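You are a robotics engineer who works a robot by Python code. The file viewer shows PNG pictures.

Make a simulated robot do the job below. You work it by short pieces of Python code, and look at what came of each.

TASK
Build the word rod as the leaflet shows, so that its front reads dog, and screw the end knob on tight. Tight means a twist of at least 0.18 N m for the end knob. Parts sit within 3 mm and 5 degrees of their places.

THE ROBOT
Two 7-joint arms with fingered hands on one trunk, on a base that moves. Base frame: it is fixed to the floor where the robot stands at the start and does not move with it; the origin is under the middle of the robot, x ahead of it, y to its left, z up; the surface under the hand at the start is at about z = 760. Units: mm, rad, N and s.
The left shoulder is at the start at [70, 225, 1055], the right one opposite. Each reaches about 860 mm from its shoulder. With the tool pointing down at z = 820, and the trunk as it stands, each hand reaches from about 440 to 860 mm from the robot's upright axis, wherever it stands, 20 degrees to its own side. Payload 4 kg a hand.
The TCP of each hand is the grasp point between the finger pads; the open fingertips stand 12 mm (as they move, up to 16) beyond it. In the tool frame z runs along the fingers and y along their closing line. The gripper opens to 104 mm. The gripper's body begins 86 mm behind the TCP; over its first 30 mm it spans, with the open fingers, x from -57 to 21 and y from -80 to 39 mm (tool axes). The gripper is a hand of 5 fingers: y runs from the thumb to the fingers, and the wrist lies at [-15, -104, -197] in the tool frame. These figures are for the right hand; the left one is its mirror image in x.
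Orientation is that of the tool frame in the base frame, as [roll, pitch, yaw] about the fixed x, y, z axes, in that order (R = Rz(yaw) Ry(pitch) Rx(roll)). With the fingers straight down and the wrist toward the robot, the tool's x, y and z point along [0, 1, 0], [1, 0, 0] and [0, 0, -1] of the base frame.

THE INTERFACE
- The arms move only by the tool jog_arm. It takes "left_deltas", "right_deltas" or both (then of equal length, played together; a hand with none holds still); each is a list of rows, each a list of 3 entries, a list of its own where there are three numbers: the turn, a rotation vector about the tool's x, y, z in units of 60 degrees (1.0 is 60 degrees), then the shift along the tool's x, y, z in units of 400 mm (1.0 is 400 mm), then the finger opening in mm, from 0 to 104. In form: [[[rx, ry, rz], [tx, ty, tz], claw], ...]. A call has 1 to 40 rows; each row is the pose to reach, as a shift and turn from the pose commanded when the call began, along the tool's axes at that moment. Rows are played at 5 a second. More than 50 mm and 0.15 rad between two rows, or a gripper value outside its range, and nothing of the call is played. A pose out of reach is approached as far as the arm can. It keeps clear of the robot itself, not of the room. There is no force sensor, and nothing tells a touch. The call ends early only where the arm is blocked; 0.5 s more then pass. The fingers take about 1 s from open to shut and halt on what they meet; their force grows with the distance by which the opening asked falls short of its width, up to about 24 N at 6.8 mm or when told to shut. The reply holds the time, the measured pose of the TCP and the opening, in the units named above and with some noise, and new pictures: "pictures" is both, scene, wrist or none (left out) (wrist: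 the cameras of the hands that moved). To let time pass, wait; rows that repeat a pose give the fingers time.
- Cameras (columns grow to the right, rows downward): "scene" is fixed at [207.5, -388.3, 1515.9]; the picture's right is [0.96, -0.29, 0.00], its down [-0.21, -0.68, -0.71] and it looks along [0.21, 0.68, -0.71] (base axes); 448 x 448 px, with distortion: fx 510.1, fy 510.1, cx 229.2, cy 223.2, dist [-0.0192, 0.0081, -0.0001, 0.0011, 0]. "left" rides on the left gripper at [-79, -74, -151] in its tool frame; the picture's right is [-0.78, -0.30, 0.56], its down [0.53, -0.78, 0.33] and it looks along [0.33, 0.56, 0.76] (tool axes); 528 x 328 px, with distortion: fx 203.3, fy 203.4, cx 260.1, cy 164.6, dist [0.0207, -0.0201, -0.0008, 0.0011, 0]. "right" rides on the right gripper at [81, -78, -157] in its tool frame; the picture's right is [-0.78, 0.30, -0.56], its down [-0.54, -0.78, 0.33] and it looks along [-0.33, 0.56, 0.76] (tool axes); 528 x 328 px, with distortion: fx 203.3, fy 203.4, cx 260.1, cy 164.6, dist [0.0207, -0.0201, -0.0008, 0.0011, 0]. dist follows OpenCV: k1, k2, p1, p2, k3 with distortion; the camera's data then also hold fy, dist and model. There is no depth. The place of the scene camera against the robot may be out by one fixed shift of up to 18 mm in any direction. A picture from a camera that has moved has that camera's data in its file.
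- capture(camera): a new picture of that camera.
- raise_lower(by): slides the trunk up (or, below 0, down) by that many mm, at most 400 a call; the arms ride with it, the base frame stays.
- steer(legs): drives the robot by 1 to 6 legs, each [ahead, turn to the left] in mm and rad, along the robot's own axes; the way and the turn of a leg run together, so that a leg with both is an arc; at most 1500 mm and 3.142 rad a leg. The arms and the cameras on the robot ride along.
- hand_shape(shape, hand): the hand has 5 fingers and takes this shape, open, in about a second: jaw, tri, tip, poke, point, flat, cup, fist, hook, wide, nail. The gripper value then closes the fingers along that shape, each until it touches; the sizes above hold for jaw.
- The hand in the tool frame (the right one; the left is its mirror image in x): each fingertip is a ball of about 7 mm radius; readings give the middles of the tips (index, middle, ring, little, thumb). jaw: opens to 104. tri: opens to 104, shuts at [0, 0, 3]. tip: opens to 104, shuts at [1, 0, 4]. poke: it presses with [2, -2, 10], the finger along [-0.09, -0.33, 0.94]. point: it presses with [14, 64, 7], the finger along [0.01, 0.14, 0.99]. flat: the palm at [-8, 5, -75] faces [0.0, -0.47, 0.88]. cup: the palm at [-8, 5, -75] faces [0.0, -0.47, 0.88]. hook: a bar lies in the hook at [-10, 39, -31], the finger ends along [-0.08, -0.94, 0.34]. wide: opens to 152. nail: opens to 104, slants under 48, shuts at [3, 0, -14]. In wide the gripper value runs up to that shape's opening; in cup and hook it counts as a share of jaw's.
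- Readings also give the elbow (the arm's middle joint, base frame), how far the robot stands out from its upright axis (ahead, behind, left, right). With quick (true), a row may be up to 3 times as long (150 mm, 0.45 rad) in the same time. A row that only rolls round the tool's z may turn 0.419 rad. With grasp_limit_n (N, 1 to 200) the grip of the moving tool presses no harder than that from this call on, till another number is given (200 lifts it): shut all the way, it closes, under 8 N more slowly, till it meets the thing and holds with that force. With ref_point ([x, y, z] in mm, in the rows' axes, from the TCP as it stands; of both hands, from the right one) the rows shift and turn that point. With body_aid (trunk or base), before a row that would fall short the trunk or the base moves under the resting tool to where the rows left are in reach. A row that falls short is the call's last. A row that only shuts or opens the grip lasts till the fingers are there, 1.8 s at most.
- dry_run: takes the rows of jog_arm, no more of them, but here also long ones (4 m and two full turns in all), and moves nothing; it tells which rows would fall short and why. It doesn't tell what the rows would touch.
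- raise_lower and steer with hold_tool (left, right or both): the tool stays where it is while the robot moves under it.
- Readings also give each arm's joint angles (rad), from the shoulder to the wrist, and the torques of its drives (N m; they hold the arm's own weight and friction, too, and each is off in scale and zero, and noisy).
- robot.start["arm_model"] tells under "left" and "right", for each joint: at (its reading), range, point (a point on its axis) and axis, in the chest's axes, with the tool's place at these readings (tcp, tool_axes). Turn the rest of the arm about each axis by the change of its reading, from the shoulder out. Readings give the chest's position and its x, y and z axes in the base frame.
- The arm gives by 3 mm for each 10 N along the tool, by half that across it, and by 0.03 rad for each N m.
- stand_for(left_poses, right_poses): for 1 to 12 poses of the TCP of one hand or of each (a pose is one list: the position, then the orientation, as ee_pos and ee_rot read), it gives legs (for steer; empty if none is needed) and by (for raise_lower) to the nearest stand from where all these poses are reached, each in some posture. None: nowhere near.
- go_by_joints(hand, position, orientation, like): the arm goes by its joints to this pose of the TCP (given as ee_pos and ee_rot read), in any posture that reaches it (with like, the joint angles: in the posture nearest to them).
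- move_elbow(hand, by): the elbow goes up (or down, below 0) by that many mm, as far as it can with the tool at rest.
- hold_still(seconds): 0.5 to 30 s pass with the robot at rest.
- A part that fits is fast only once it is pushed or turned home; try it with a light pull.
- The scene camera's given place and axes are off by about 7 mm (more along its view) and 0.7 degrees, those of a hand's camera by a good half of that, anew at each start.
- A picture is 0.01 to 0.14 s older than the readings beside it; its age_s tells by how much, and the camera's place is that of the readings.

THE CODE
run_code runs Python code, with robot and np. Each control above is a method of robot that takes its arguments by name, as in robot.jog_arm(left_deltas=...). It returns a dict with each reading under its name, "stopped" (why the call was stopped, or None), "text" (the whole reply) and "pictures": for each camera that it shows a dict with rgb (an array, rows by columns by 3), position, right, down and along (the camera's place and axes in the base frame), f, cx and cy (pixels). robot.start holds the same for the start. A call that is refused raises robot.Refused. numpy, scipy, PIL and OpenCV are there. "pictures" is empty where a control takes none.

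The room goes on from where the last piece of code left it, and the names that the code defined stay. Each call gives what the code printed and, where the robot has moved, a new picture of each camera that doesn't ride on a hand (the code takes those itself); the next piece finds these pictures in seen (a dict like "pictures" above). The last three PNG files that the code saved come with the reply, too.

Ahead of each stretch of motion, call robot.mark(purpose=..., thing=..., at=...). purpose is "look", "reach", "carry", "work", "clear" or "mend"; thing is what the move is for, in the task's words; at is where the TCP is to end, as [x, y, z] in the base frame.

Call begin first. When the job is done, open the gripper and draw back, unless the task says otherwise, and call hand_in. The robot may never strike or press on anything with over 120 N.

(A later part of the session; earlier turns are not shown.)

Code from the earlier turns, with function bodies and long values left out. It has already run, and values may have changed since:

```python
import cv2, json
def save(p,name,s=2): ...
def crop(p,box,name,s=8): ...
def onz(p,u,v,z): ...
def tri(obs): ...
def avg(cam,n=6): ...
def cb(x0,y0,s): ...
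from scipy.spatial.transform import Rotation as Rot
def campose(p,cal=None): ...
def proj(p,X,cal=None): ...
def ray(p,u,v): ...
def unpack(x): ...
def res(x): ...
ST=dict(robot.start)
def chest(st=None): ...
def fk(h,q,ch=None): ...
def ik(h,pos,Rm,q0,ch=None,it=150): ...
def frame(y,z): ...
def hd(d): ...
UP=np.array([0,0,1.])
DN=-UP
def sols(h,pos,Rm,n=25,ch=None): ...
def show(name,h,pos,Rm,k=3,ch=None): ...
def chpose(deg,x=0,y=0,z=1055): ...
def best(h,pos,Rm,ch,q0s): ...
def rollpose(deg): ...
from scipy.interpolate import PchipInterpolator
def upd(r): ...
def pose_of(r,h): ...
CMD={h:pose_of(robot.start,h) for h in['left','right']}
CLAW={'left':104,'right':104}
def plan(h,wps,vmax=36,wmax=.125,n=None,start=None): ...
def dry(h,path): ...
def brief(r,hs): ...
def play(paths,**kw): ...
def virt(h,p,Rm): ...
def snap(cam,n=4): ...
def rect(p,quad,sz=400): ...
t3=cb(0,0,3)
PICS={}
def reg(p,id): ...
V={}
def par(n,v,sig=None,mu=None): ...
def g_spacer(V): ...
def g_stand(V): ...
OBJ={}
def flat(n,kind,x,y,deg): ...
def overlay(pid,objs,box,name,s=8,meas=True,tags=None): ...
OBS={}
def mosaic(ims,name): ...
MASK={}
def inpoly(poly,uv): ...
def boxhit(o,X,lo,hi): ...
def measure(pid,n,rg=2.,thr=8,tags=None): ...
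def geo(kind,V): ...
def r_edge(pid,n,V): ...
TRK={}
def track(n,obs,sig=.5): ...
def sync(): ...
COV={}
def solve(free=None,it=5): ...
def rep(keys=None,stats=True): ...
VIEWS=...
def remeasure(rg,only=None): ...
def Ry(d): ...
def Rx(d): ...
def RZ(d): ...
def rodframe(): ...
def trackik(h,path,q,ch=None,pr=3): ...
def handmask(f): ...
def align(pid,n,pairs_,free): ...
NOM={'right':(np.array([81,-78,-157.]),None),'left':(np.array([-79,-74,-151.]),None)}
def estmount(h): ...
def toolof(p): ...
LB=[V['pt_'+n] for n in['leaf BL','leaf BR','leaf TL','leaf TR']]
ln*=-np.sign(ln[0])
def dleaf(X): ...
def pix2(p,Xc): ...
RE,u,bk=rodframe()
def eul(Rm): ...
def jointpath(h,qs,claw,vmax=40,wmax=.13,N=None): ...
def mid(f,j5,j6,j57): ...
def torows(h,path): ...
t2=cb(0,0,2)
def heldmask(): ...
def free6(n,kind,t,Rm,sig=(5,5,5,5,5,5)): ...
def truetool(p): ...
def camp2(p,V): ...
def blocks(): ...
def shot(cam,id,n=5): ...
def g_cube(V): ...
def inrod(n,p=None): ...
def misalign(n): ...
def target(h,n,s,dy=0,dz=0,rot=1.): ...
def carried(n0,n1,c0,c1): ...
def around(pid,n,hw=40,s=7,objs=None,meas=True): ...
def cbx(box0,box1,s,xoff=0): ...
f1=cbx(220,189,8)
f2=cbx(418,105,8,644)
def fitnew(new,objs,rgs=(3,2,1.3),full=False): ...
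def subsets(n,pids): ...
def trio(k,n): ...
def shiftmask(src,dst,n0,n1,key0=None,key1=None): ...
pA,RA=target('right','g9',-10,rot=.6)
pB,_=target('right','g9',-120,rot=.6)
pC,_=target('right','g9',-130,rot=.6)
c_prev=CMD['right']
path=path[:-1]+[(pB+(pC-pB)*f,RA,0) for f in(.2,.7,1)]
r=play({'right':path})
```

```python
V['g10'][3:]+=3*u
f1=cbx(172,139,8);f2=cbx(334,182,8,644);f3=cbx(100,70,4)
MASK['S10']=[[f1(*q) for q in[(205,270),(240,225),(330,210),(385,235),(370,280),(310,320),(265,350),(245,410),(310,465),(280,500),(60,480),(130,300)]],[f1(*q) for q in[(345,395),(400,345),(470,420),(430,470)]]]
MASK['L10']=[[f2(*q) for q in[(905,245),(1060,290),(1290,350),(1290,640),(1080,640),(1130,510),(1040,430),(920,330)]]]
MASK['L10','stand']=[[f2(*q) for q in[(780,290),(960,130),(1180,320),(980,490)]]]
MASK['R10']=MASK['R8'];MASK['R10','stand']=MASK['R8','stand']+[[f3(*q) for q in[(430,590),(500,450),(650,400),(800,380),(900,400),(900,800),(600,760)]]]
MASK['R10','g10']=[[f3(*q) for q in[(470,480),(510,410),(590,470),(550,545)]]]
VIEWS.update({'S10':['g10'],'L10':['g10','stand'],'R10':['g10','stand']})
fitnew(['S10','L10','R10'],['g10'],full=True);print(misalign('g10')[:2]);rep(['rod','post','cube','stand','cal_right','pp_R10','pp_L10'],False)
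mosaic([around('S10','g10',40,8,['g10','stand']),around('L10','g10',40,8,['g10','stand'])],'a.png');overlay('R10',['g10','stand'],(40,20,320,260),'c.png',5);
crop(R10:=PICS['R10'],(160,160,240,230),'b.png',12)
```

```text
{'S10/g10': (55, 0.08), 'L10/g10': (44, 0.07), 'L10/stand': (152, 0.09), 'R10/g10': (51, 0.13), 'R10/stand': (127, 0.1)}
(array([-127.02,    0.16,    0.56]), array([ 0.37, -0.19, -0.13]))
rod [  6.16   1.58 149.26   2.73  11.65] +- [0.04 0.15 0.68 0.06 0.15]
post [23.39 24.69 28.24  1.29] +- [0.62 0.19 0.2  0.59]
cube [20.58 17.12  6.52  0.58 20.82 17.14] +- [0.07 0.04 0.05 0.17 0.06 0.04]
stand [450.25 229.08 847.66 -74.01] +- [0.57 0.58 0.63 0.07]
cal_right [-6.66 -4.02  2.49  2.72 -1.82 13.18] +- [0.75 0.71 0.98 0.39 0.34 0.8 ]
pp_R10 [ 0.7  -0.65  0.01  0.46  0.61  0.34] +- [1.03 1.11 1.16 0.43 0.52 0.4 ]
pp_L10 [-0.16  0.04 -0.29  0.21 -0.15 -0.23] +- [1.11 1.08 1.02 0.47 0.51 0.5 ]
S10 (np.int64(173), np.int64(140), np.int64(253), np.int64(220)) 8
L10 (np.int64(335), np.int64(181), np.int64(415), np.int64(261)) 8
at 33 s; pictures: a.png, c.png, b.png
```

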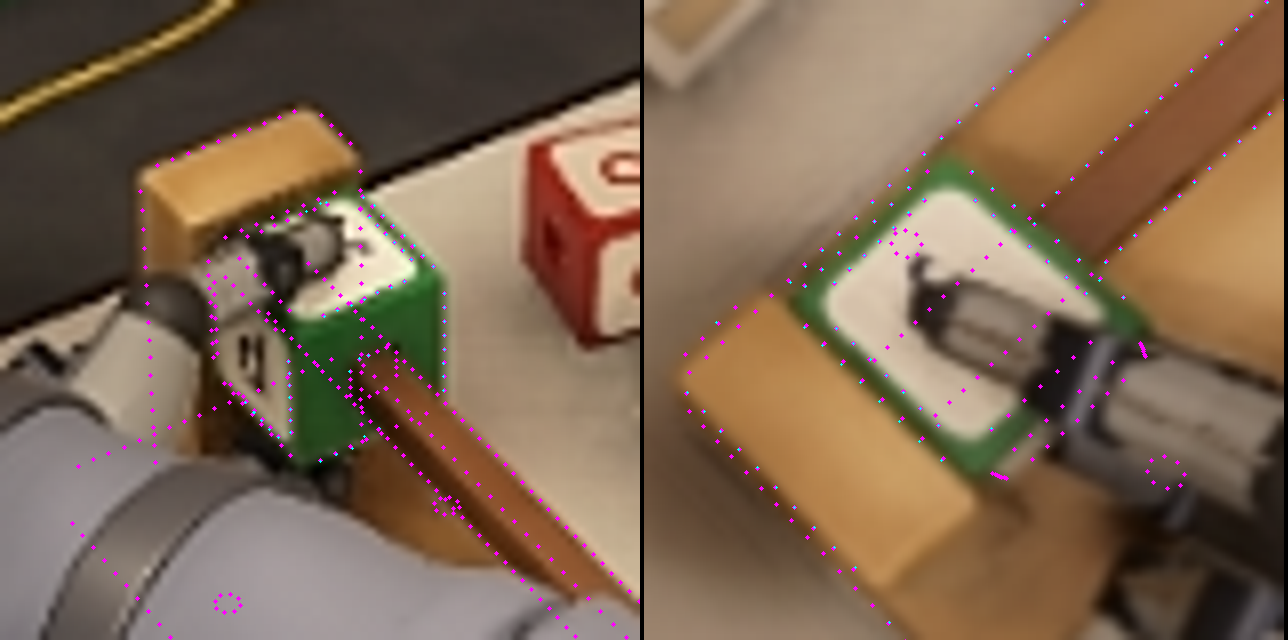

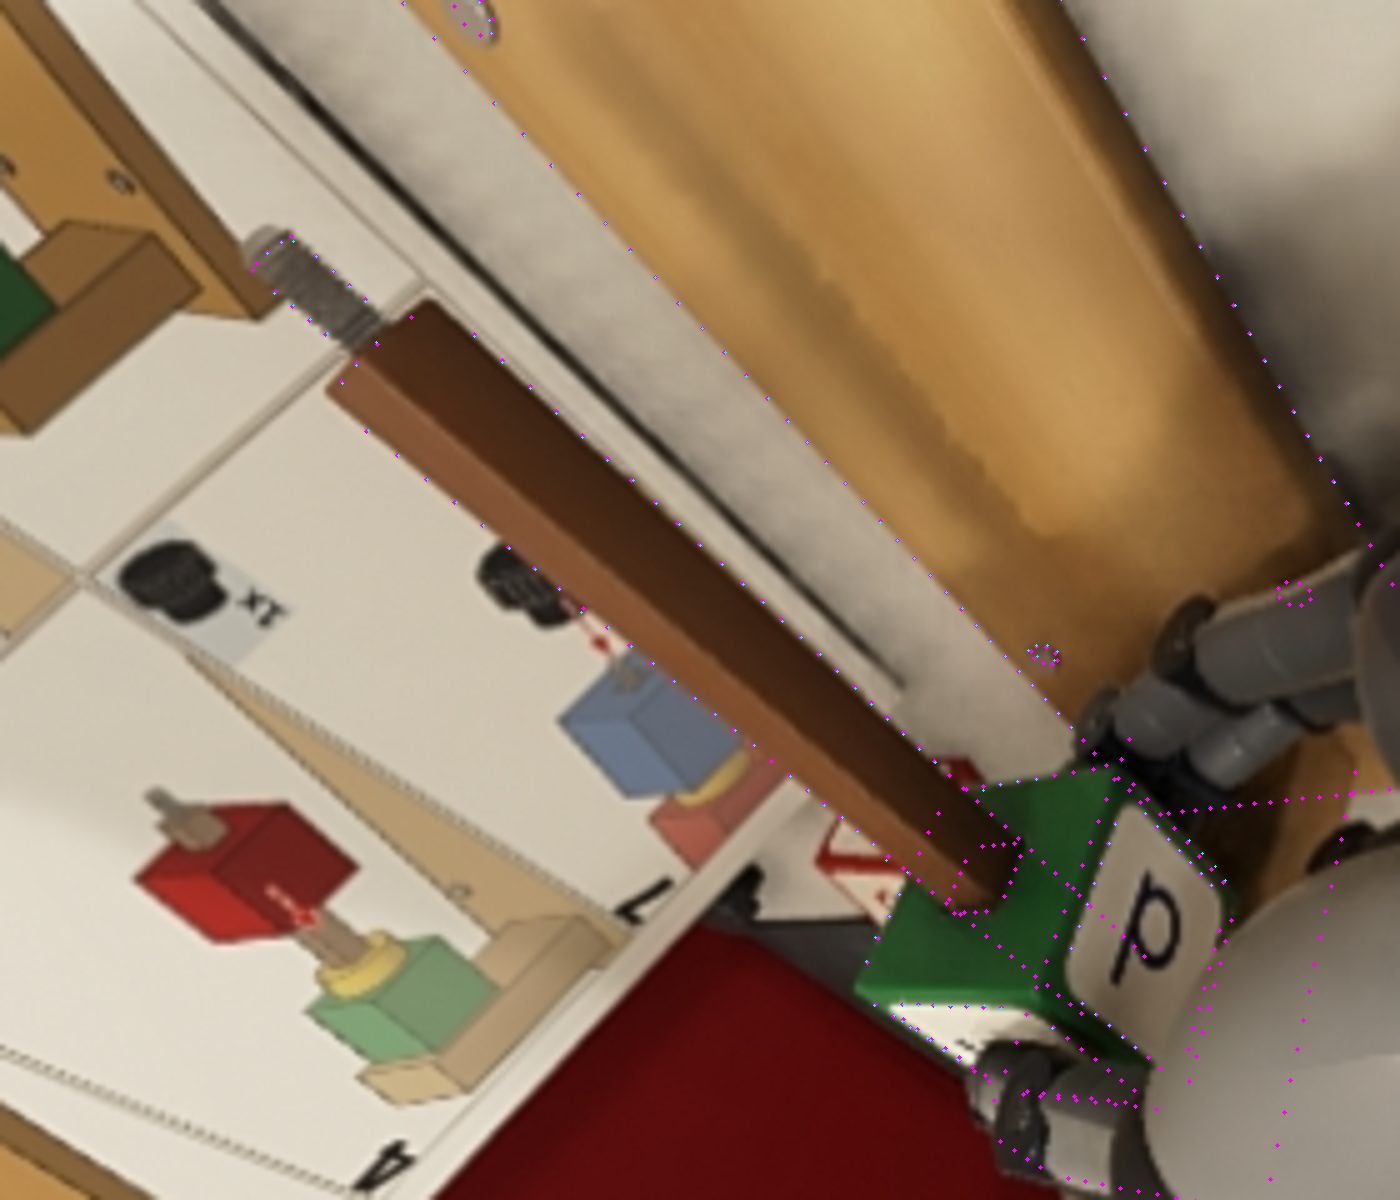

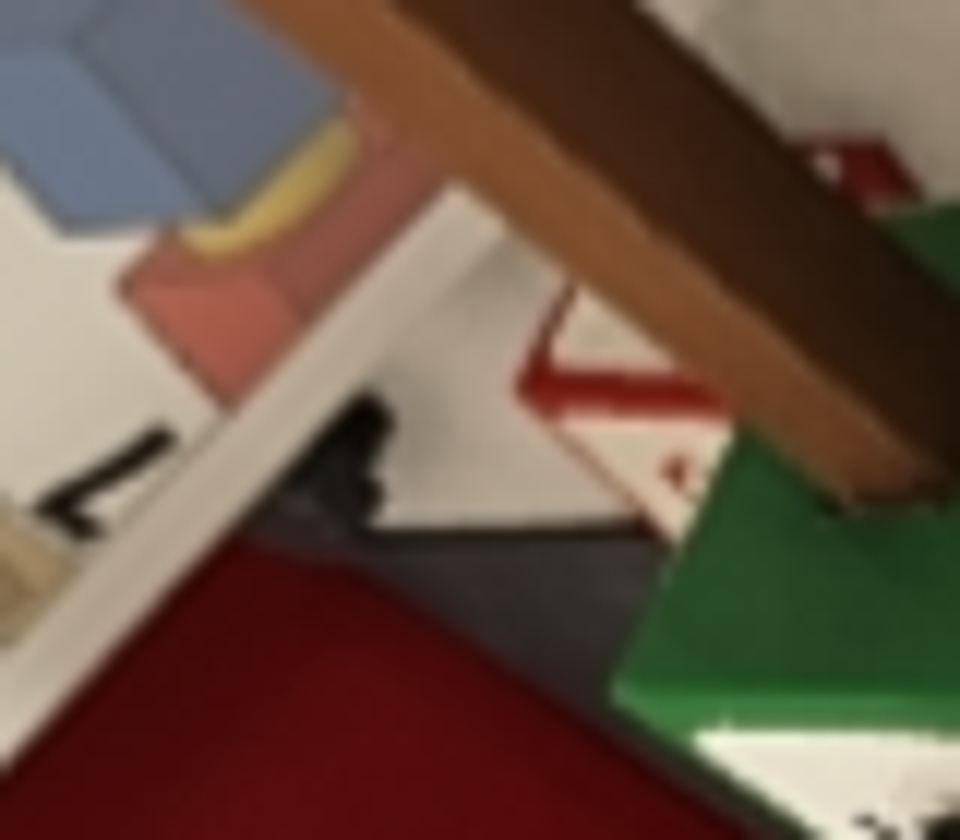

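```python
RE,u,bk=rodframe()
q=np.array(ST['right_joint angles']);p0,R0_=CMD['right']
back=p0-bk*52+u*38+UP*6
pa=[(p0,R0_,62)]+plan('right',[(p0-bk*28+u*8,R0_,62),(back,R0_,62)],vmax=24);pa=[(p,Rm,62) for p,Rm,_ in pa]
dry('right',pa);qa=trackik('right',pa,q,pr=9)
spA=np.r_[V['spA'][:2],V['tz'][0]]
Rsp=frame(hd(V['spA'][2]),DN)
qb,e,pp=ik('right',spA+UP*75,Rsp,[1.7,.1,-2,2.1,-2.1,1.55,-.6]);print(qb,e,pp[3],pp[5])
for f in np.linspace(0,1,9):
    p,Rm,pp,_=fk('right',qa+(qb-qa)*f);ts,Rs=OBJ['stand'][1](V,None);print('  tcp(rod)',(Rs.T@(p-ts)).round(),'cam',(Rs.T@(p+Rm@NOM['right'][0]-ts)).round(),'wr',pp[5].round())
qc,e,pp=ik('right',spA+UP*11,Rsp,qb);print(qc,e,pp[3])
qd,e,pp=ik('right',RE+40*u,rollpose(90),qb);print(qd,e,pp[3])
```

```text
every row is in reach
right fingertips at the last pose, as now bent (base frame): [[377.0, 296.0, 828.0], [367.0, 310.0, 828.0], [300.0, 284.0, 856.0], [289.0, 291.0, 858.0], [371.0, 303.0, 879.0]]
0 [ 1.33 -0.11 -1.7   1.7  -2.74  1.61  1.66] 0.000 [420.   6. 974.] [236. 255. 949.]
5 [ 1.31 -0.07 -1.72  1.93 -2.75  1.79  1.75] 0.000 [425.  -5. 969.] [197. 205. 955.]
[ 1.88  0.14 -1.89  2.16 -1.94  1.61 -0.8 ] 1.1567793006272783e-06 [ 454.1   -69.79 1150.04] [ 260.66  142.96 1032.63]
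  tcp(rod) [-94. -58.   3.] cam [  32. -181.   82.] wr [197. 205. 955.]
  tcp(rod) [-94. -56.   5.] cam [  28. -158.  116.] wr [206. 198. 963.]
  tcp(rod) [-91. -58.   4.] cam [  14. -139.  144.] wr [216. 191. 971.]
  tcp(rod) [-84. -61.   1.] cam [  -7. -128.  164.] wr [224. 184. 980.]
  tcp(rod) [-72. -67.  -5.] cam [ -29. -123.  175.] wr [233. 177. 990.]
  tcp(rod) [-53. -74. -10.] cam [ -48. -125.  176.] wr [ 241.  169. 1000.]
  tcp(rod) [-29. -82. -14.] cam [ -62. -134.  169.] wr [ 248.  160. 1010.]
  tcp(rod) [ -1. -91. -15.] cam [ -66. -148.  158.] wr [ 255.  152. 1021.]
  tcp(rod) [  31. -100.  -12.] cam [ -61. -166.  145.] wr [ 261.  143. 1033.]
[ 1.77  0.09 -2.02  2.12 -2.09  1.57 -0.72] 5.03634081425871e-07 [ 456.88  -51.3  1110.84]
[ 1.27  0.88 -1.51  1.92 -1.31  0.64 -0.65] 2.8671930388130646e-06 [ 452.75 -307.87  987.52]
at 33 s; pictures: scene
```

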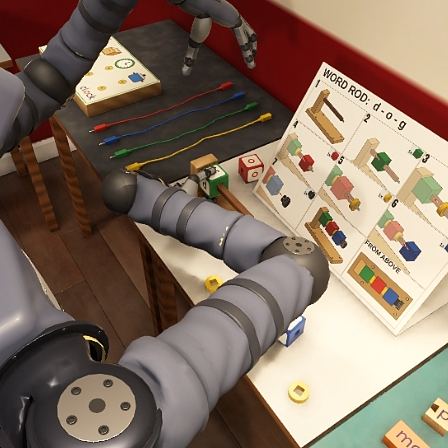

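```python
def spheres(h,w):
    a=w/2+8
    s_=np.array([[8,a,4,8],[-8.5,a,4,8],[8,a+9,-12,9],[-8.5,a+9,-12,9],[10,a*.4+33,-38,10],[-9,a*.4+33,-38,10],[10,27,-80,14],[-10,27,-80,14],
      [-28,28,-40,11],[-46,20,-48,11],[-26,0,-50,10],[-38,-5,-60,10],[-30,22,-80,13],[-46,18,-82,13],
      [0,-a,3,9],[0,-a-6,-18,11],[3,-a*.5-26,-48,15],[0,-45,-88,24],[-17,-20,-110,40],[-15,-65,-148,45],[-15,-104,-197,48],[81,-78,-157,25],[40,-85,-175,15]],float)
    if h=='left': s_[:,0]*=-1
    return s_
def sdbox(X,t,Rm,lo,hi):
    Y=(X-t)@Rm;q=np.maximum(np.array(lo)-Y,Y-np.array(hi));return np.linalg.norm(np.maximum(q,0),axis=1)+np.minimum(q.max(1),0)
ONROD=[-106.]
TABLE=['blue','red','spB','spA']
def obstacles():
    ts,Rs=OBJ['stand'][1](V,None)
    o={'rod':(ts,Rs,[-150,-6,-6],[13,6,6]),'post':(ts,Rs,[-173,-25,-75],[-149,25,28]),'plate':(ts,Rs,[-189,-45,-88],[42,45,-73]),'parts':(ts,Rs,[-149,-21,-21],[ONROD[0],21,21]),
       'table':(np.array([398.7,-132.6,760]),RZ(15.8),[0,-900,-30],[700,1400,0])}
    e1=(LB[0]-LB[1])/np.linalg.norm(LB[0]-LB[1]);e2=np.cross(e1,ln);e2*=np.sign(e2[2]);o['leaflet']=(LB[1],np.stack([e1,e2,ln],1),[0,0,-5],[420,300,0])
    for n in TABLE:
        t,Rm=OBJ[n][1](V,None);e=[21,21,21] if OBJ[n][0]=='cube' else [16,16,5.5];o[n]=(t,Rm,[-x for x in e],e)
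    return o
def clear(h,path,lim=25,w=None,extra=None):
    out={};ob=obstacles()
    for i,(p,Rm,c_) in enumerate(path):
        s_=spheres(h,c_ if w is None else w)
        if extra is not None: s_=np.vstack([s_,extra])
        X=s_[:,:3]@Rm.T+p
        for n,bx in ob.items():
            d=sdbox(X,*bx)-s_[:,3];j=d.argmin()
            if d[j]<out.get(n,(lim,))[0]: out[n]=(round(float(d[j]),1),'row',i,'sph',int(j))
    print('clearance',out);return out
def jointwps(h,qs,c0,c1,bow=np.zeros(3),n=12):
    qs=np.array(qs);s=np.linspace(0,1,len(qs));f=PchipInterpolator(s,qs)
    return [(fk(h,f(x))[0]+bow*np.sin(np.pi*x),fk(h,f(x))[1],c0+(c1-c0)*x) for x in np.arange(1,n+1)/n]
back=p0-bk*58+u*42+UP*14
qa=ik('right',back,R0_,qa)[0]
wps=[(p0-bk*28+u*8,R0_,62),(back,R0_,56)]+jointwps('right',[qa,qb],50,46,-bk*12+UP*35+u*30)
wps[-1]=(spA+UP*75,Rsp,46)
CLAW['right']=62
pa=[(p0,R0_,62)]+plan('right',wps,vmax=32,wmax=.135);print(len(pa));clear('right',pa[4:]);d=dry('right',pa);trackik('right',pa,q,pr=5)
```

```text
27
clearance {}
every row is in reach
right fingertips at the last pose, as now bent (base frame): [[385.0, 182.0, 833.0], [387.0, 165.0, 833.0], [361.0, 144.0, 903.0], [361.0, 132.0, 908.0], [335.0, 167.0, 834.0]]
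0 [ 1.33 -0.11 -1.7   1.7  -2.74  1.61  1.66] 0.000 [420.   6. 974.] [236. 255. 949.]
5 [ 1.39 -0.05 -1.72  2.01 -2.66  1.82  1.61] 0.000 [435. -10. 992.] [197. 189. 974.]
10 [ 1.61  0.02 -1.76  2.13 -2.4   1.76  1.09] 0.000 [ 452.  -29. 1062.] [ 212.  160. 1007.]
15 [ 1.79  0.09 -1.81  2.2  -2.18  1.67  0.52] 0.000 [ 454.  -51. 1122.] [ 228.  141. 1029.]
20 [ 1.92  0.11 -1.89  2.2  -2.02  1.57 -0.11] 0.000 [ 448.  -63. 1161.] [ 244.  136. 1037.]
25 [ 1.99  0.1  -1.97  2.16 -1.89  1.5  -0.73] 0.000 [ 439.  -63. 1181.] [ 260.  143. 1033.]
26 [ 1.99  0.1  -1.97  2.16 -1.88  1.5  -0.76] 0.000 [ 439.  -63. 1182.] [ 261.  143. 1033.]
at 33 s; pictures: scene
```

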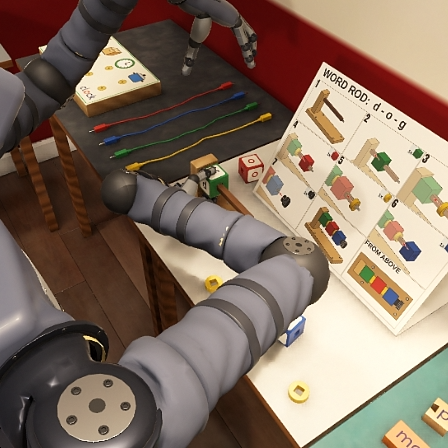

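```python
robot.mark(purpose='clear',thing='green letter cube',at=back.round().tolist())
r=play({'right':[(p0,R0_,62)]+plan('right',wps[:2],vmax=28)})
robot.mark(purpose='reach',thing='first spacer',at=(spA+UP*11).round().tolist())
pa=plan('right',wps[2:],vmax=32,wmax=.135);d=dry('right',pa)
if 'every row' in d['text']:
    r=play({'right':pa})
    r=upd(robot.hand_shape(shape='tip',hand='right'));CLAW['right']=104;print(r['right_fingertips'],r['right_gripper_width'])
    trio(11,None)
    overlay('R11',['g10','stand','spA'],(0,0,528,328),'a.png',3);save(PICS['L11'],'b.png',2)
```

```text
t 35.2 stopped None
right [365.5 295.5 859.2] err [ 1.91 -2.37  0.78] deg [-0.03  0.2   0.  ] w 55.9 q [1.319, -0.063, -1.703, 1.981, -2.742, 1.826, 1.756] elb [430.4, -6.5, 968.4]
every row is in reach
right fingertips at the last pose, as now bent (base frame): [[396.0, 183.0, 833.0], [399.0, 165.0, 833.0], [358.0, 144.0, 892.0], [359.0, 132.0, 899.0], [326.0, 165.0, 834.0]]
t 40.1 stopped None
right [362.9 169.5 837.9] err [ 0.59 -1.95  2.48] deg [ 0.05  0.04 -0.05] w 46.7 q [2.058, 0.079, -2.021, 2.175, -1.855, 1.429, -0.738] elb [428.7, -58.3, 1202.8]
[[-0.9, 54.3, 3.4], [-8.8, -2.4, -45.4], [-25.3, -7.1, -56.5], [-36.1, -8.2, -61.0], [0.2, -59.8, 1.4]] 94.5
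at 43 s; pictures: scene, a.png, b.png
```

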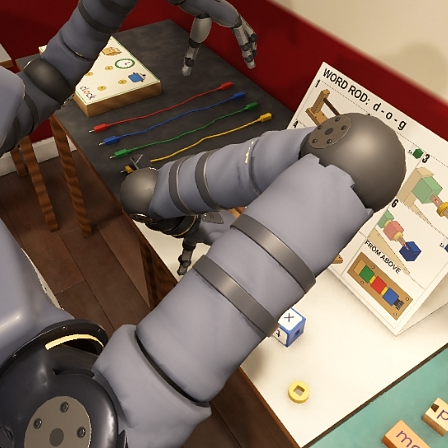

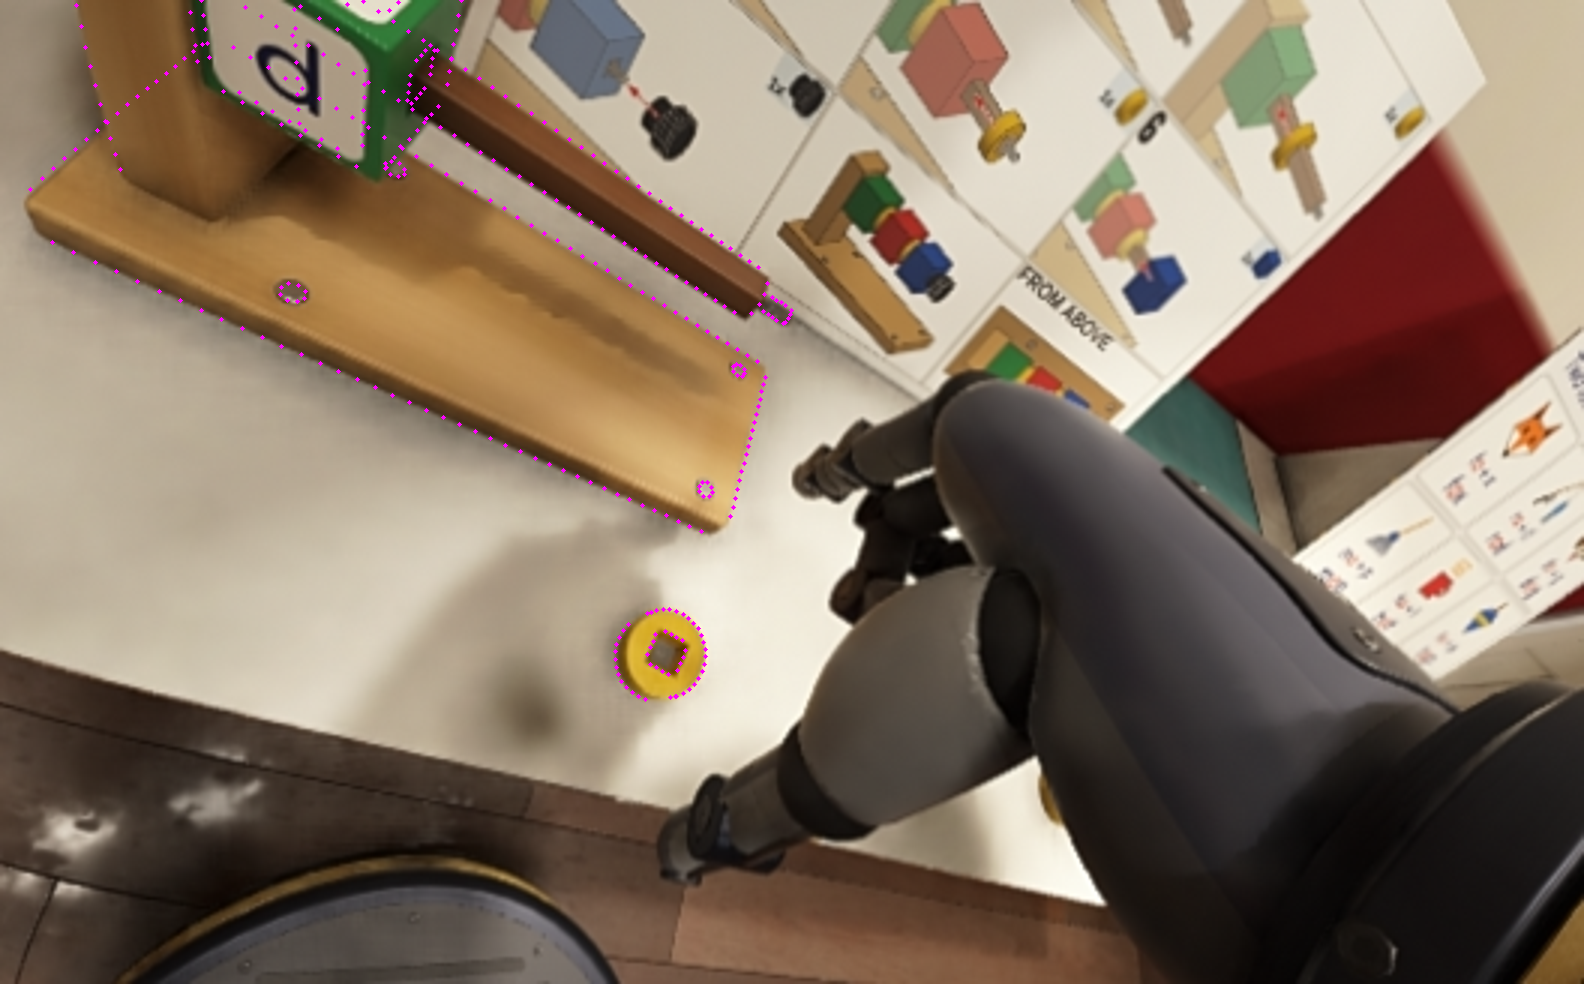

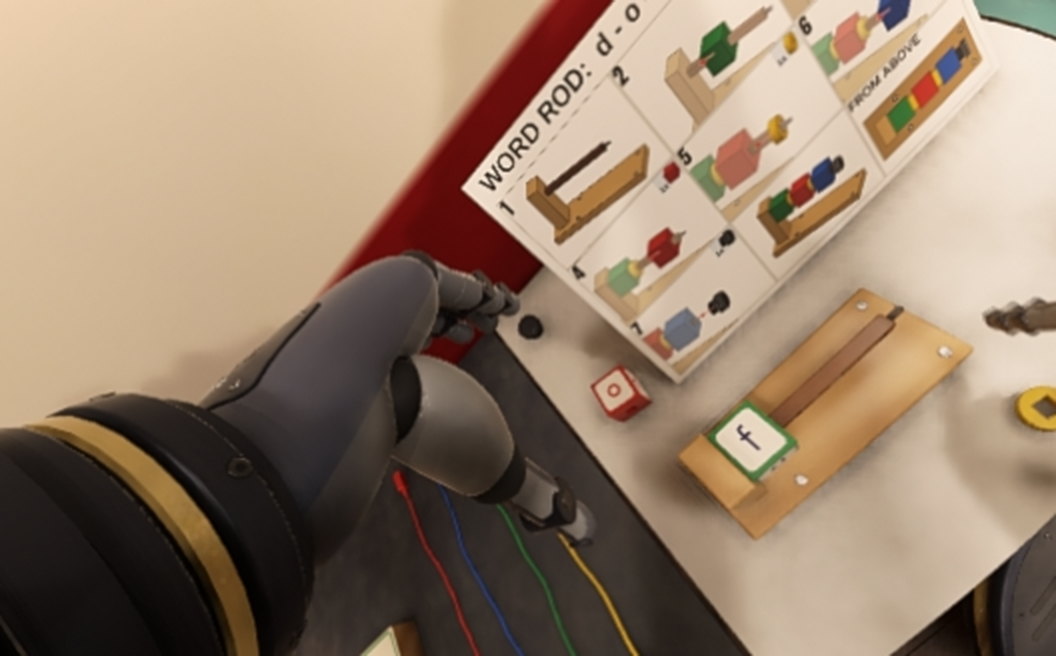

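```python
MASK['R11']=[[t3(*q) for q in[(785,470),(860,410),(960,365),(1584,670),(1584,984),(1150,984),(1020,770),(870,850),(680,895),(650,850),(700,765),(790,720),(820,600),(850,520)]]]
free6('gseat','cube',*OBJ['g10'][1](V,None))
def hull(pid,n,grow=2):
    kind=OBJ[n][0];e=np.array({'cube':[21,21,21],'spacer':[16.2,16.2,5.6],'knob':[15,15,15]}[kind])+grow;t,Rm=OBJ[n][1](V,PICS[pid])
    X=np.array([[i,j,k] for i in(-1,1) for j in(-1,1) for k in(-1,1)])*e
    uv=pj(PICS[pid],X@Rm.T+t,V)
    return cv2.convexHull(np.float32(uv))[:,0].tolist()
def rodhull(pid,s0,s1,w=8):
    t,Rm=OBJ['stand'][1](V,None);X=np.array([[i,j,k] for i in(s0,s1) for j in(-w,w) for k in(-w,w)])
    return cv2.convexHull(np.float32(pj(PICS[pid],X@Rm.T+t,V)))[:,0].tolist()
for pid in['R11','L11']: MASK[pid,'stand']=[hull(pid,'gseat')];MASK[pid,'gseat']=[rodhull(pid,-106,-40)]
VIEWS.update({'R11':['gseat','stand','spA'],'L11':['gseat','stand']})
fitnew(['R11','L11'],['gseat','spA'],(2,1.3),True);print(misalign('gseat')[:2])
def worldtool(p):
    t,Rm=truetool(p);d=V[p['odo']];Q=rv([0,0,d[2]*1e-3]);return Q@t+[d[0],d[1],0],Q@Rm
def rebase(h,p,keepR=False):
    t,Rm=worldtool(p);print('rebase',t-CMD[h][0],np.degrees(Rot.from_matrix(Rm@CMD[h][1].T).as_rotvec()));CMD[h]=(t,CMD[h][1] if keepR else Rm)
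rebase('right',PICS['R11']);rep(['spA','tz','spacer','odo1'],False)
spA=np.r_[V['spA'][:2],V['tz'][0]];Rsp=frame(hd(V['spA'][2]),DN)
gp=spA+UP*11.5+Rsp[:,1]*1.0
pa=plan('right',[(gp+UP*25,Rsp,48),(gp,Rsp,48)],vmax=14)
r=play({'right':pa});print(r['right_fingertips'],r['right_joint torques'])
R12=shot('right','R12');overlay('R12',['spA'],(190,130,350,290),'a.png',6);
```

```text
{'R11/gseat': (42, 0.12), 'R11/stand': (198, 0.13), 'R11/spA': (52, 0.16), 'L11/gseat': (48, 0.1), 'L11/stand': (159, 0.08)}
(array([-127.19,    0.38,   -0.49]), array([ 0.01, -0.02, -0.28]))
rebase [ 2.28 -1.92  2.12] [ 0.02 -0.06 -0.1 ]
spA [362.14 171.28   7.4 ] +- [0.57 0.5  0.54]
tz [760.6] +- [0.66]
spacer [16.05 10.45  6.64  0.68] +- [0.05 0.13 0.03 0.14]
odo1 [ 0.62 -0.75  1.48] +- [0.49 0.6  0.85]
t 44.6 stopped None
right [360.4 171.4 772.5] err [-2.73 -0.01  0.4 ] deg [ 0.17  0.06 -0.05] w 41.4 q [1.838, 0.052, -2.072, 2.135, -2.051, 1.503, -0.675] elb [449.6, -40.4, 1133.0]
[[0.9, 23.9, 4.6], [-8.8, -3.4, -48.3], [-25.3, -7.1, -56.5], [-36.3, -8.2, -62.6], [0.0, -28.2, 3.4]] [15.26, 1.7, 5.69, -0.95, -0.46, 0.57, 0.15]
at 45 s; pictures: scene, a.png
```

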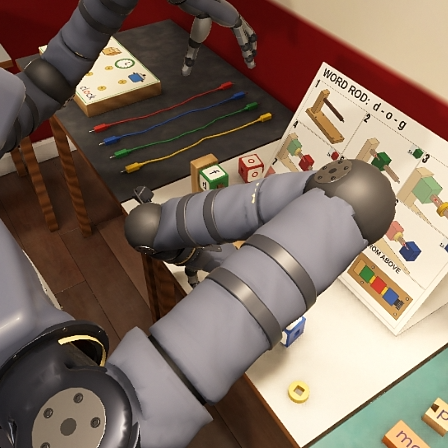

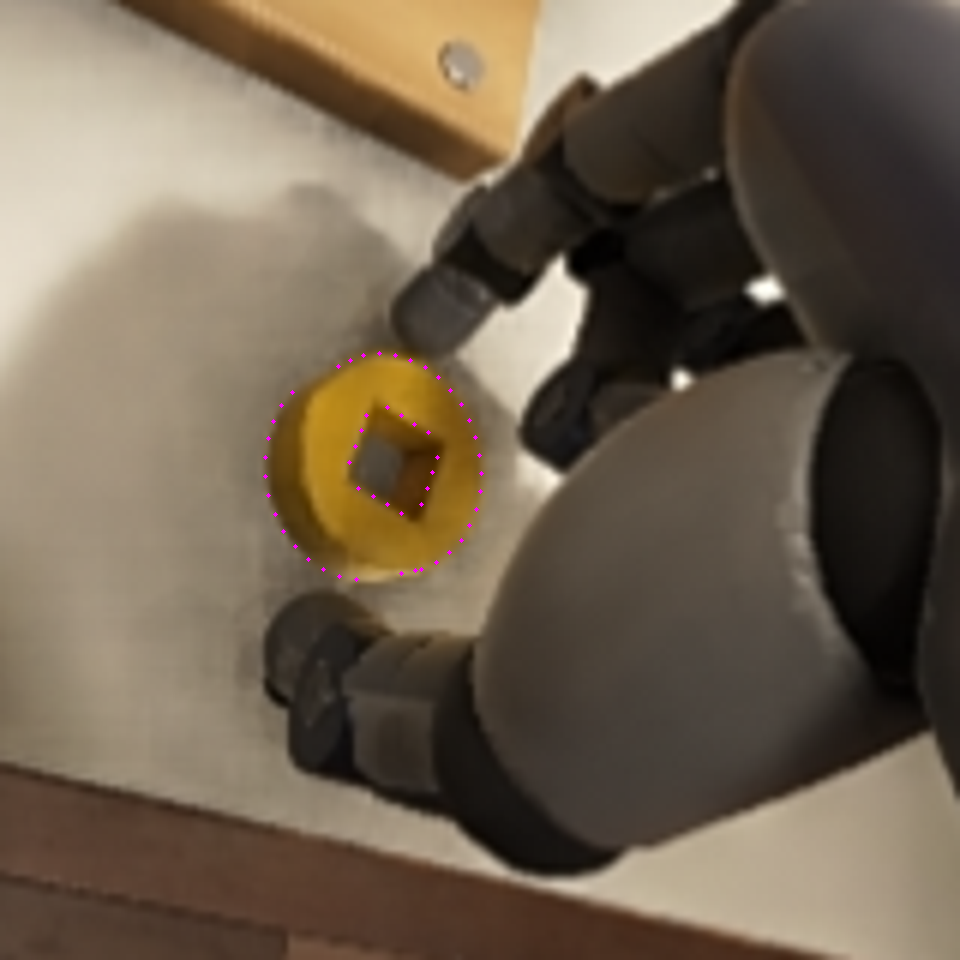

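```python
f1=cbx(190,130,6)
TIPMASK=[[f1(*q) for q in[(380,330),(430,230),(570,70),(760,-10),(960,0),(1500,500),(1500,1200),(960,960),(830,800),(560,890),(280,780),(255,640),(310,580),(400,620),(480,630),(500,540),(520,420),(570,330),(520,310),(440,365)]]]
MASK['R12']=TIPMASK;VIEWS['R12']=['spA','stand'];MASK['R12','stand']=[hull('R12','gseat')]
fitnew(['R12'],[],(2,1.3))
t,Rm=worldtool(R12);print('spacer in tool',Rm.T@(OBJ['spA'][1](V,None)[0]-t),'tcp z',t[2]-V['tz'][0])
```

```text
{'R12/spA': (53, 0.16), 'R12/stand': (148, 0.15)}
spacer in tool [-0.42 -0.1   6.92] tcp z 12.140975149799488
at 45 s; pictures: none, as the robot has not moved
```

```python
g2=gp-UP*0.9
r=play({'right':[(g2,Rsp,44),(g2,Rsp,0)]},grasp_limit_n=12);print(r['right_fingertips'])
R13=shot('right','R13')
robot.mark(purpose='carry',thing='first spacer',at=(RE-101*u).round().tolist())
r=play({'right':[(g2+UP*z+np.array([0,-1,0])*z*z/200,Rsp,0) for z in(3,10,20,30,36)]});print(r['right_fingertips'])
R14=shot('right','R14')
mosaic([overlay('R13',[],(210,150,310,270),None,6),overlay('R14',[],(210,150,310,270),None,6)],'a.png')
```

```text
t 45.8 stopped None
right [361.8 171.8 773.5] err [-1.33  0.39  2.3 ] deg [-0.03  0.26 -0.11] w 28.9 q [1.838, 0.056, -2.07, 2.129, -2.046, 1.499, -0.684] elb [449.3, -42.4, 1132.2]
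[[-0.4, 22.3, 4.0], [-8.4, -3.3, -46.6], [-25.5, -7.4, -54.5], [-37.6, -8.6, -61.4], [0.5, -22.1, 2.4]]
t 47.3 stopped None
right [361.5 164.3 805.2] err [-1.63 -0.63 -2.  ] deg [-0.13  0.13  0.06] w 28.9 q [1.908, 0.103, -2.007, 2.178, -1.972, 1.52, -0.723] elb [449.0, -59.4, 1155.4]
[[0.3, 21.3, 3.6], [-9.7, -1.9, -57.4], [-24.8, -6.0, -64.6], [-37.1, -6.2, -69.9], [-0.2, -21.4, 3.2]]
at 47 s; pictures: scene, a.png
```

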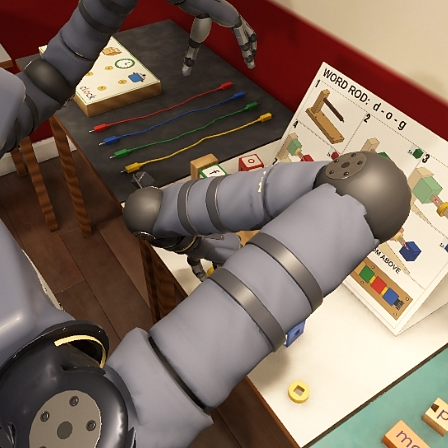

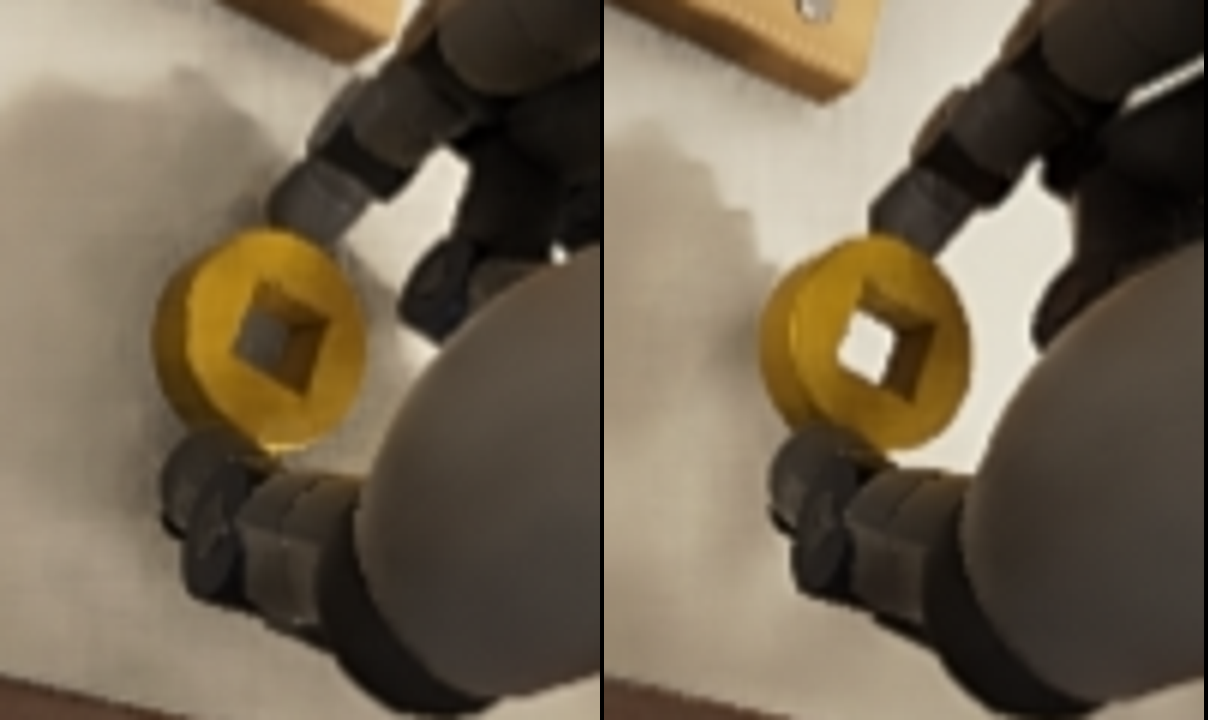

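```python
f6=cbx(210,150,6,604)
PINCH=[[f6(*q) for q in[(865,232),(870,190),(940,90),(1040,-10),(1100,-130),(1300,-130),(2200,400),(2200,1100),(1500,1100),(1100,730),(920,650),(780,580),(760,480),(795,425),(850,425),(900,462),(965,465),(985,400),(1030,330),(1060,230),(1030,180),(940,265),(915,238)]]]
t,Rm=worldtool(R14);free6('s14','spacer',t+Rm@[-.4,-.1,6],Rm)
MASK['R14']=PINCH;VIEWS['R14']=['s14','stand'];MASK['R14','stand']=[hull('R14','gseat')]
fitnew(['R14'],['s14'],(2.5,2,1.3))
def inhand(p,n):
    t,Rm=worldtool(p);to,Ro=OBJ[n][1](V,None);return Rm.T@(to-t),Rm.T@Ro
th,Rh=inhand(R14,'s14');print(th,np.degrees(Rot.from_matrix(Rh).as_rotvec()),COV['s14'])
overlay('R14',['s14'],(210,150,310,270),'a.png',7)
RE,u,bk=rodframe();TABLE.remove('spA')
Rt=rollpose(90)@Rh.T;pt=RE+30*u-Rt@th
q=np.array(ST['right_joint angles']);qd,e,pp=ik('right',pt+u*25,Rt,[1.6,.7,-1.8,1.9,-1.2,.6,-.8]);print(qd,pp[3])
wps=jointwps('right',[q,qd],0,0,UP*12+u*25);wps=wps[:-2]+[(pt+u*25,Rt,0),(pt,Rt,0)]
pa=plan('right',wps,vmax=30);print(len(pa));clear('right',pa,w=30,extra=[[0,0,6,17]]);d=dry('right',pa);trackik('right',pa,q,pr=4)
```

```text
{'R14/s14': (49, 0.1), 'R14/stand': (185, 0.15)}
[-2.29  1.09  8.34] [-0.09 -0.24  0.3 ] [0.89 0.93 1.64 0.37 0.29 0.61]
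[ 1.48  0.94 -1.78  1.94 -1.08  0.53 -0.83] [ 452.36 -320.84 1030.73]
20
clearance {'table': (11.6, 'row', 5, 'sph', 1), 'blue': (15.0, 'row', 17, 'sph', 12), 'rod': (2.3, 'row', 19, 'sph', 23)}
every row is in reach
right fingertips at the last pose, as now bent (base frame): [[459.0, 197.0, 827.0], [467.0, 136.0, 850.0], [454.0, 124.0, 854.0], [444.0, 115.0, 854.0], [459.0, 196.0, 869.0]]
0 [ 1.9   0.12 -2.    2.18 -1.96  1.51 -0.73] 0.000 [ 451.  -64. 1153.] [ 265.  135. 1005.]
4 [ 1.8   0.37 -1.92  2.17 -1.77  1.32 -0.77] 0.000 [ 479. -139. 1119.] [ 326.  111. 1015.]
8 [ 1.68  0.6  -1.83  2.12 -1.56  1.13 -0.81] 0.000 [ 484. -212. 1079.] [ 392.   77. 1011.]
12 [ 1.54  0.77 -1.74  2.04 -1.36  0.91 -0.81] 0.000 [ 473. -268. 1044.] [451.  37. 992.]
16 [ 1.4   0.92 -1.65  1.93 -1.18  0.69 -0.82] 0.000 [ 454. -314. 1016.] [507. -13. 963.]
19 [ 1.39  0.88 -1.67  1.92 -1.22  0.56 -0.69] 0.000 [ 458. -303. 1012.] [501.  -1. 953.]
at 47 s; pictures: scene, a.png
```

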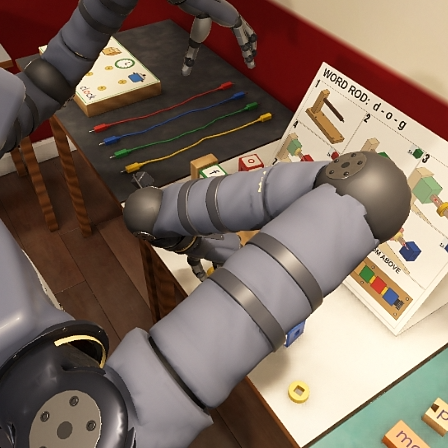

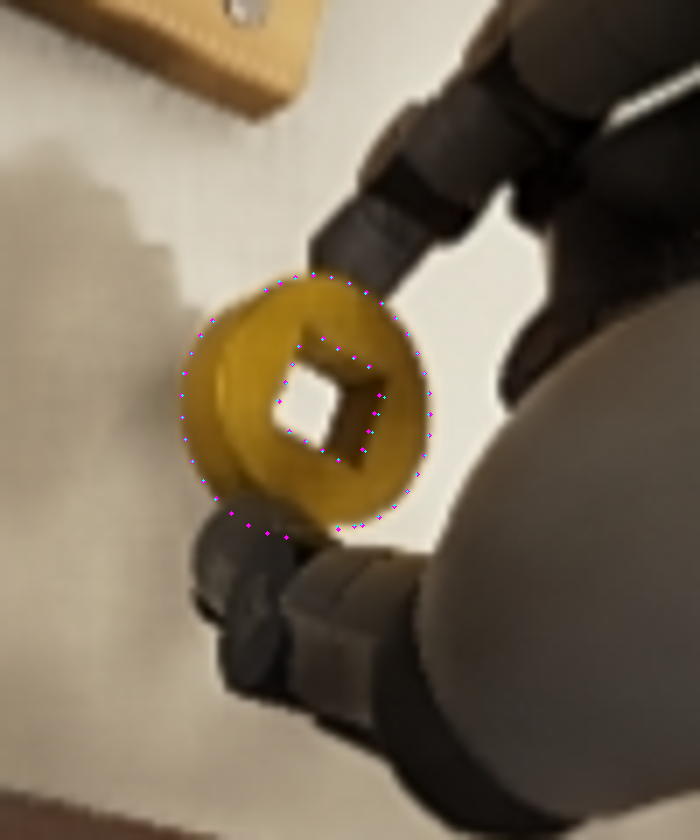

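```python
th=np.array([-1.2,.5,7.]);pt=RE+26*u-Rt@th
wps=jointwps('right',[q,qd],0,0,UP*42+u*20);wps=wps[:-2]+[(pt+u*22+UP*3,Rt,0),(pt,Rt,0)]
pa=plan('right',wps,vmax=26);print(len(pa));clear('right',pa[:-3],w=30,extra=[[0,0,6,17]]);d=dry('right',pa)
if 'every row' in d['text']:
    c_prev=CMD['right'];r=play({'right':pa});print(r['right_fingertips'])
    trio(15,None);t,Rm=worldtool(PICS['R15']);free6('s15','spacer',t+Rm@th,Rm@Rh)
    mosaic([around('S15','s15',30,10),around('L15','s15',30,10)],'a.png');overlay('R15',['s15','stand'],(60,100,400,328),'b.png',4)
```

```text
20
clearance {'table': (24.2, 'row', 0, 'sph', 23), 'rod': (16.6, 'row', 16, 'sph', 23), 'blue': (24.5, 'row', 16, 'sph', 12)}
every row is in reach
right fingertips at the last pose, as now bent (base frame): [[457.0, 202.0, 826.0], [465.0, 140.0, 849.0], [451.0, 129.0, 853.0], [441.0, 120.0, 853.0], [457.0, 201.0, 868.0]]
t 51.7 stopped None
right [456.8 198.1 847.2] err [-3.49  0.5  -0.96] deg [-0.25  0.3   0.32] w 28.9 q [1.374, 0.867, -1.642, 1.93, -1.265, 0.572, -0.642] elb [458.7, -297.4, 1008.0]
[[0.3, 21.3, 3.6], [-9.7, -1.9, -57.4], [-24.8, -5.3, -64.9], [-37.1, -6.2, -69.9], [-0.2, -21.4, 3.2]]
S15 (np.int64(229), np.int64(198), np.int64(289), np.int64(258)) 10
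L15 (np.int64(426), np.int64(118), np.int64(486), np.int64(178)) 10
at 52 s; pictures: scene, a.png, b.png
```

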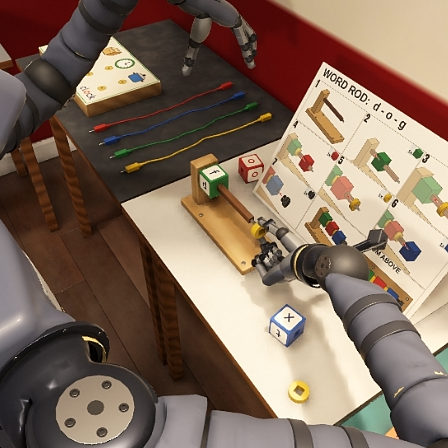

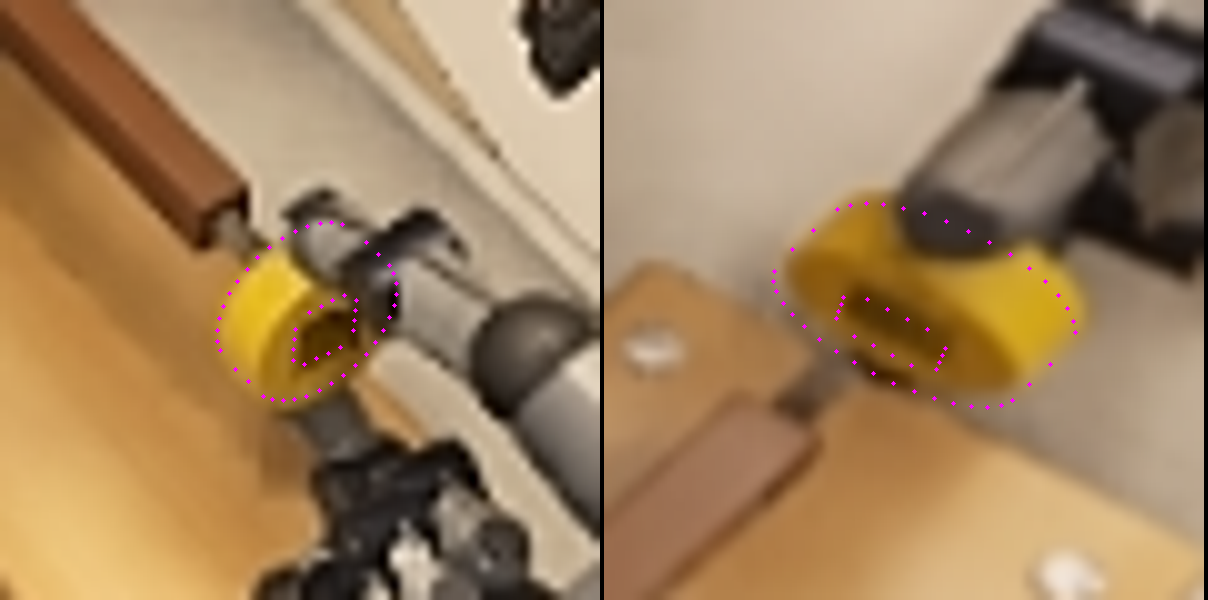

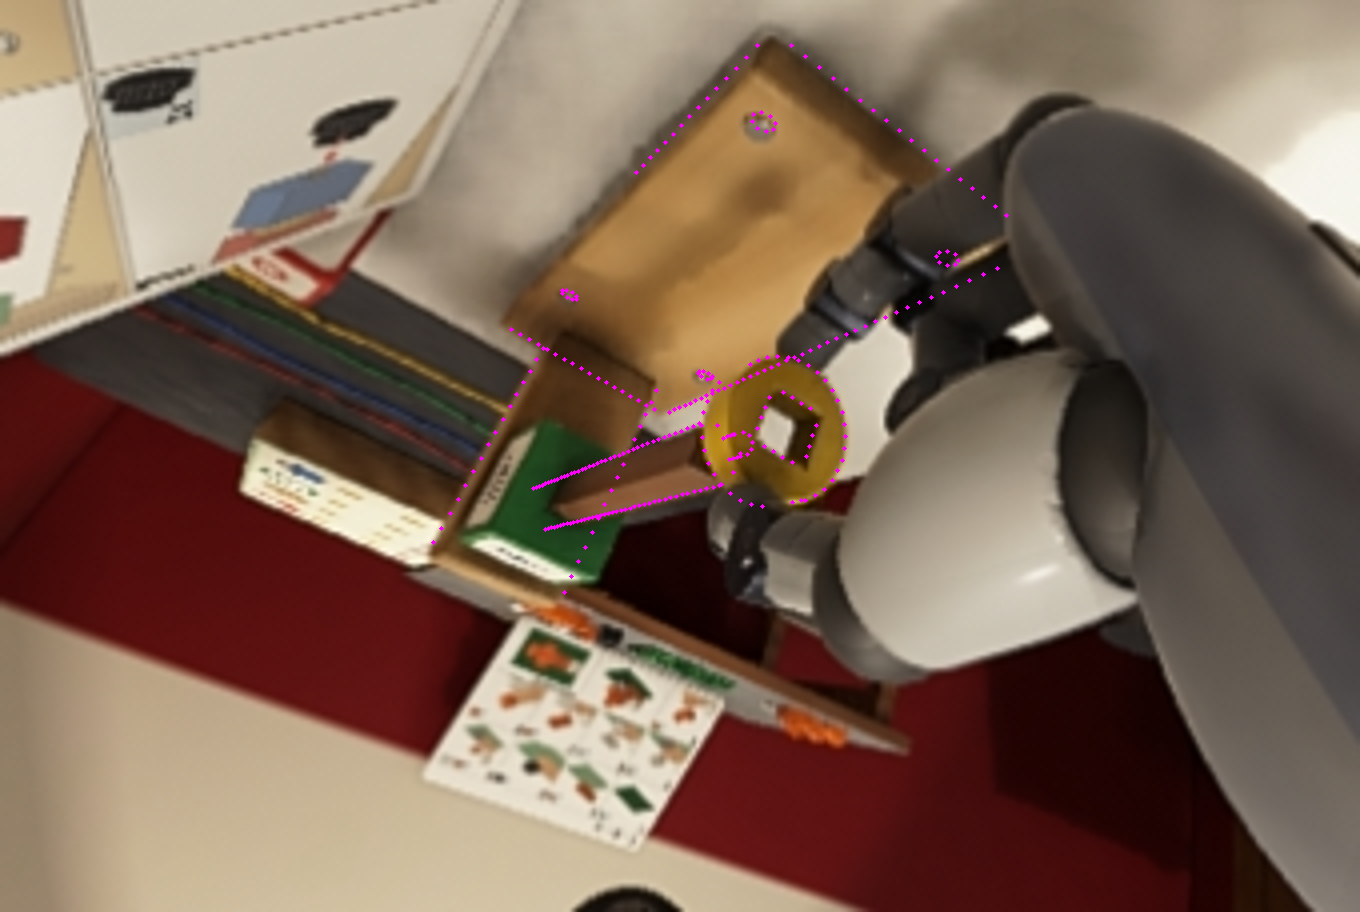

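```python
f1=cbx(229,198,10);f2=cbx(426,118,10,604)
MASK['S15']=[[f1(*q) for q in[(275,235),(280,190),(340,180),(470,220),(600,300),(600,400),(450,380),(370,335),(335,290),(300,270)]]]
MASK['L15']=[[f2(*q) for q in[(885,215),(900,160),(1030,10),(1210,0),(1210,290),(1070,265),(1020,255),(960,275),(900,255)]]]
MASK['R15']=PINCH
for pid in['L15','R15']: MASK[pid,'stand']=[hull(pid,'gseat'),hull(pid,'s15',1)];MASK[pid,'gseat']=[rodhull(pid,-106,-10)]
V['s15'][3:]+=u*1.5
VIEWS.update({'S15':['s15'],'L15':['s15','stand','gseat'],'R15':['s15','stand','gseat']})
fitnew(['S15','L15','R15'],['s15'],(2.5,2,1.3),True);print(misalign('s15')[:2],COV['s15']);subsets('s15',['S15','L15','R15']);rep(['spacer','pp_R15'],False)
th,Rh=inhand(PICS['R15'],'s15');print(th,np.degrees(Rot.from_matrix(Rh).as_rotvec()))
mosaic([around('S15','s15',30,10),around('L15','s15',30,10)],'a.png');overlay('R15',['s15','stand','gseat'],(160,100,310,260),'b.png',7);
```

```text
{'S15/s15': (37, 0.18), 'L15/s15': (46, 0.18), 'L15/stand': (150, 0.1), 'L15/gseat': (48, 0.09), 'R15/s15': (49, 0.19), 'R15/stand': (94, 0.12), 'R15/gseat': (41, 0.18)}
(array([26.32, -0.57, -1.45]), array([ 0.96, -0.38,  0.23])) [0.55 1.26 0.48 0.47 0.49 0.5 ]
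without S15 (array([26.28, -0.6 , -1.42]), array([ 0.65, -0.01,  0.38]))
without L15 (array([26.43, -0.46, -1.39]), array([ 0.6 , -0.4 , -0.62]))
without R15 (array([26.36, -0.61, -1.6 ]), array([ 2.  , -0.76,  0.33]))
spacer [16.02 10.65  6.65  0.81] +- [0.04 0.11 0.03 0.12]
pp_R15 [ 0.35  0.06  0.99 -0.02 -0.24 -0.73] +- [1.06 1.21 0.99 0.52 0.44 0.39]
[-1.5  -0.01  6.09] [-0.3  -0.18 -0.95]
S15 (np.int64(229), np.int64(199), np.int64(289), np.int64(259)) 10
L15 (np.int64(427), np.int64(116), np.int64(487), np.int64(176)) 10
at 52 s; pictures: a.png, b.png
```

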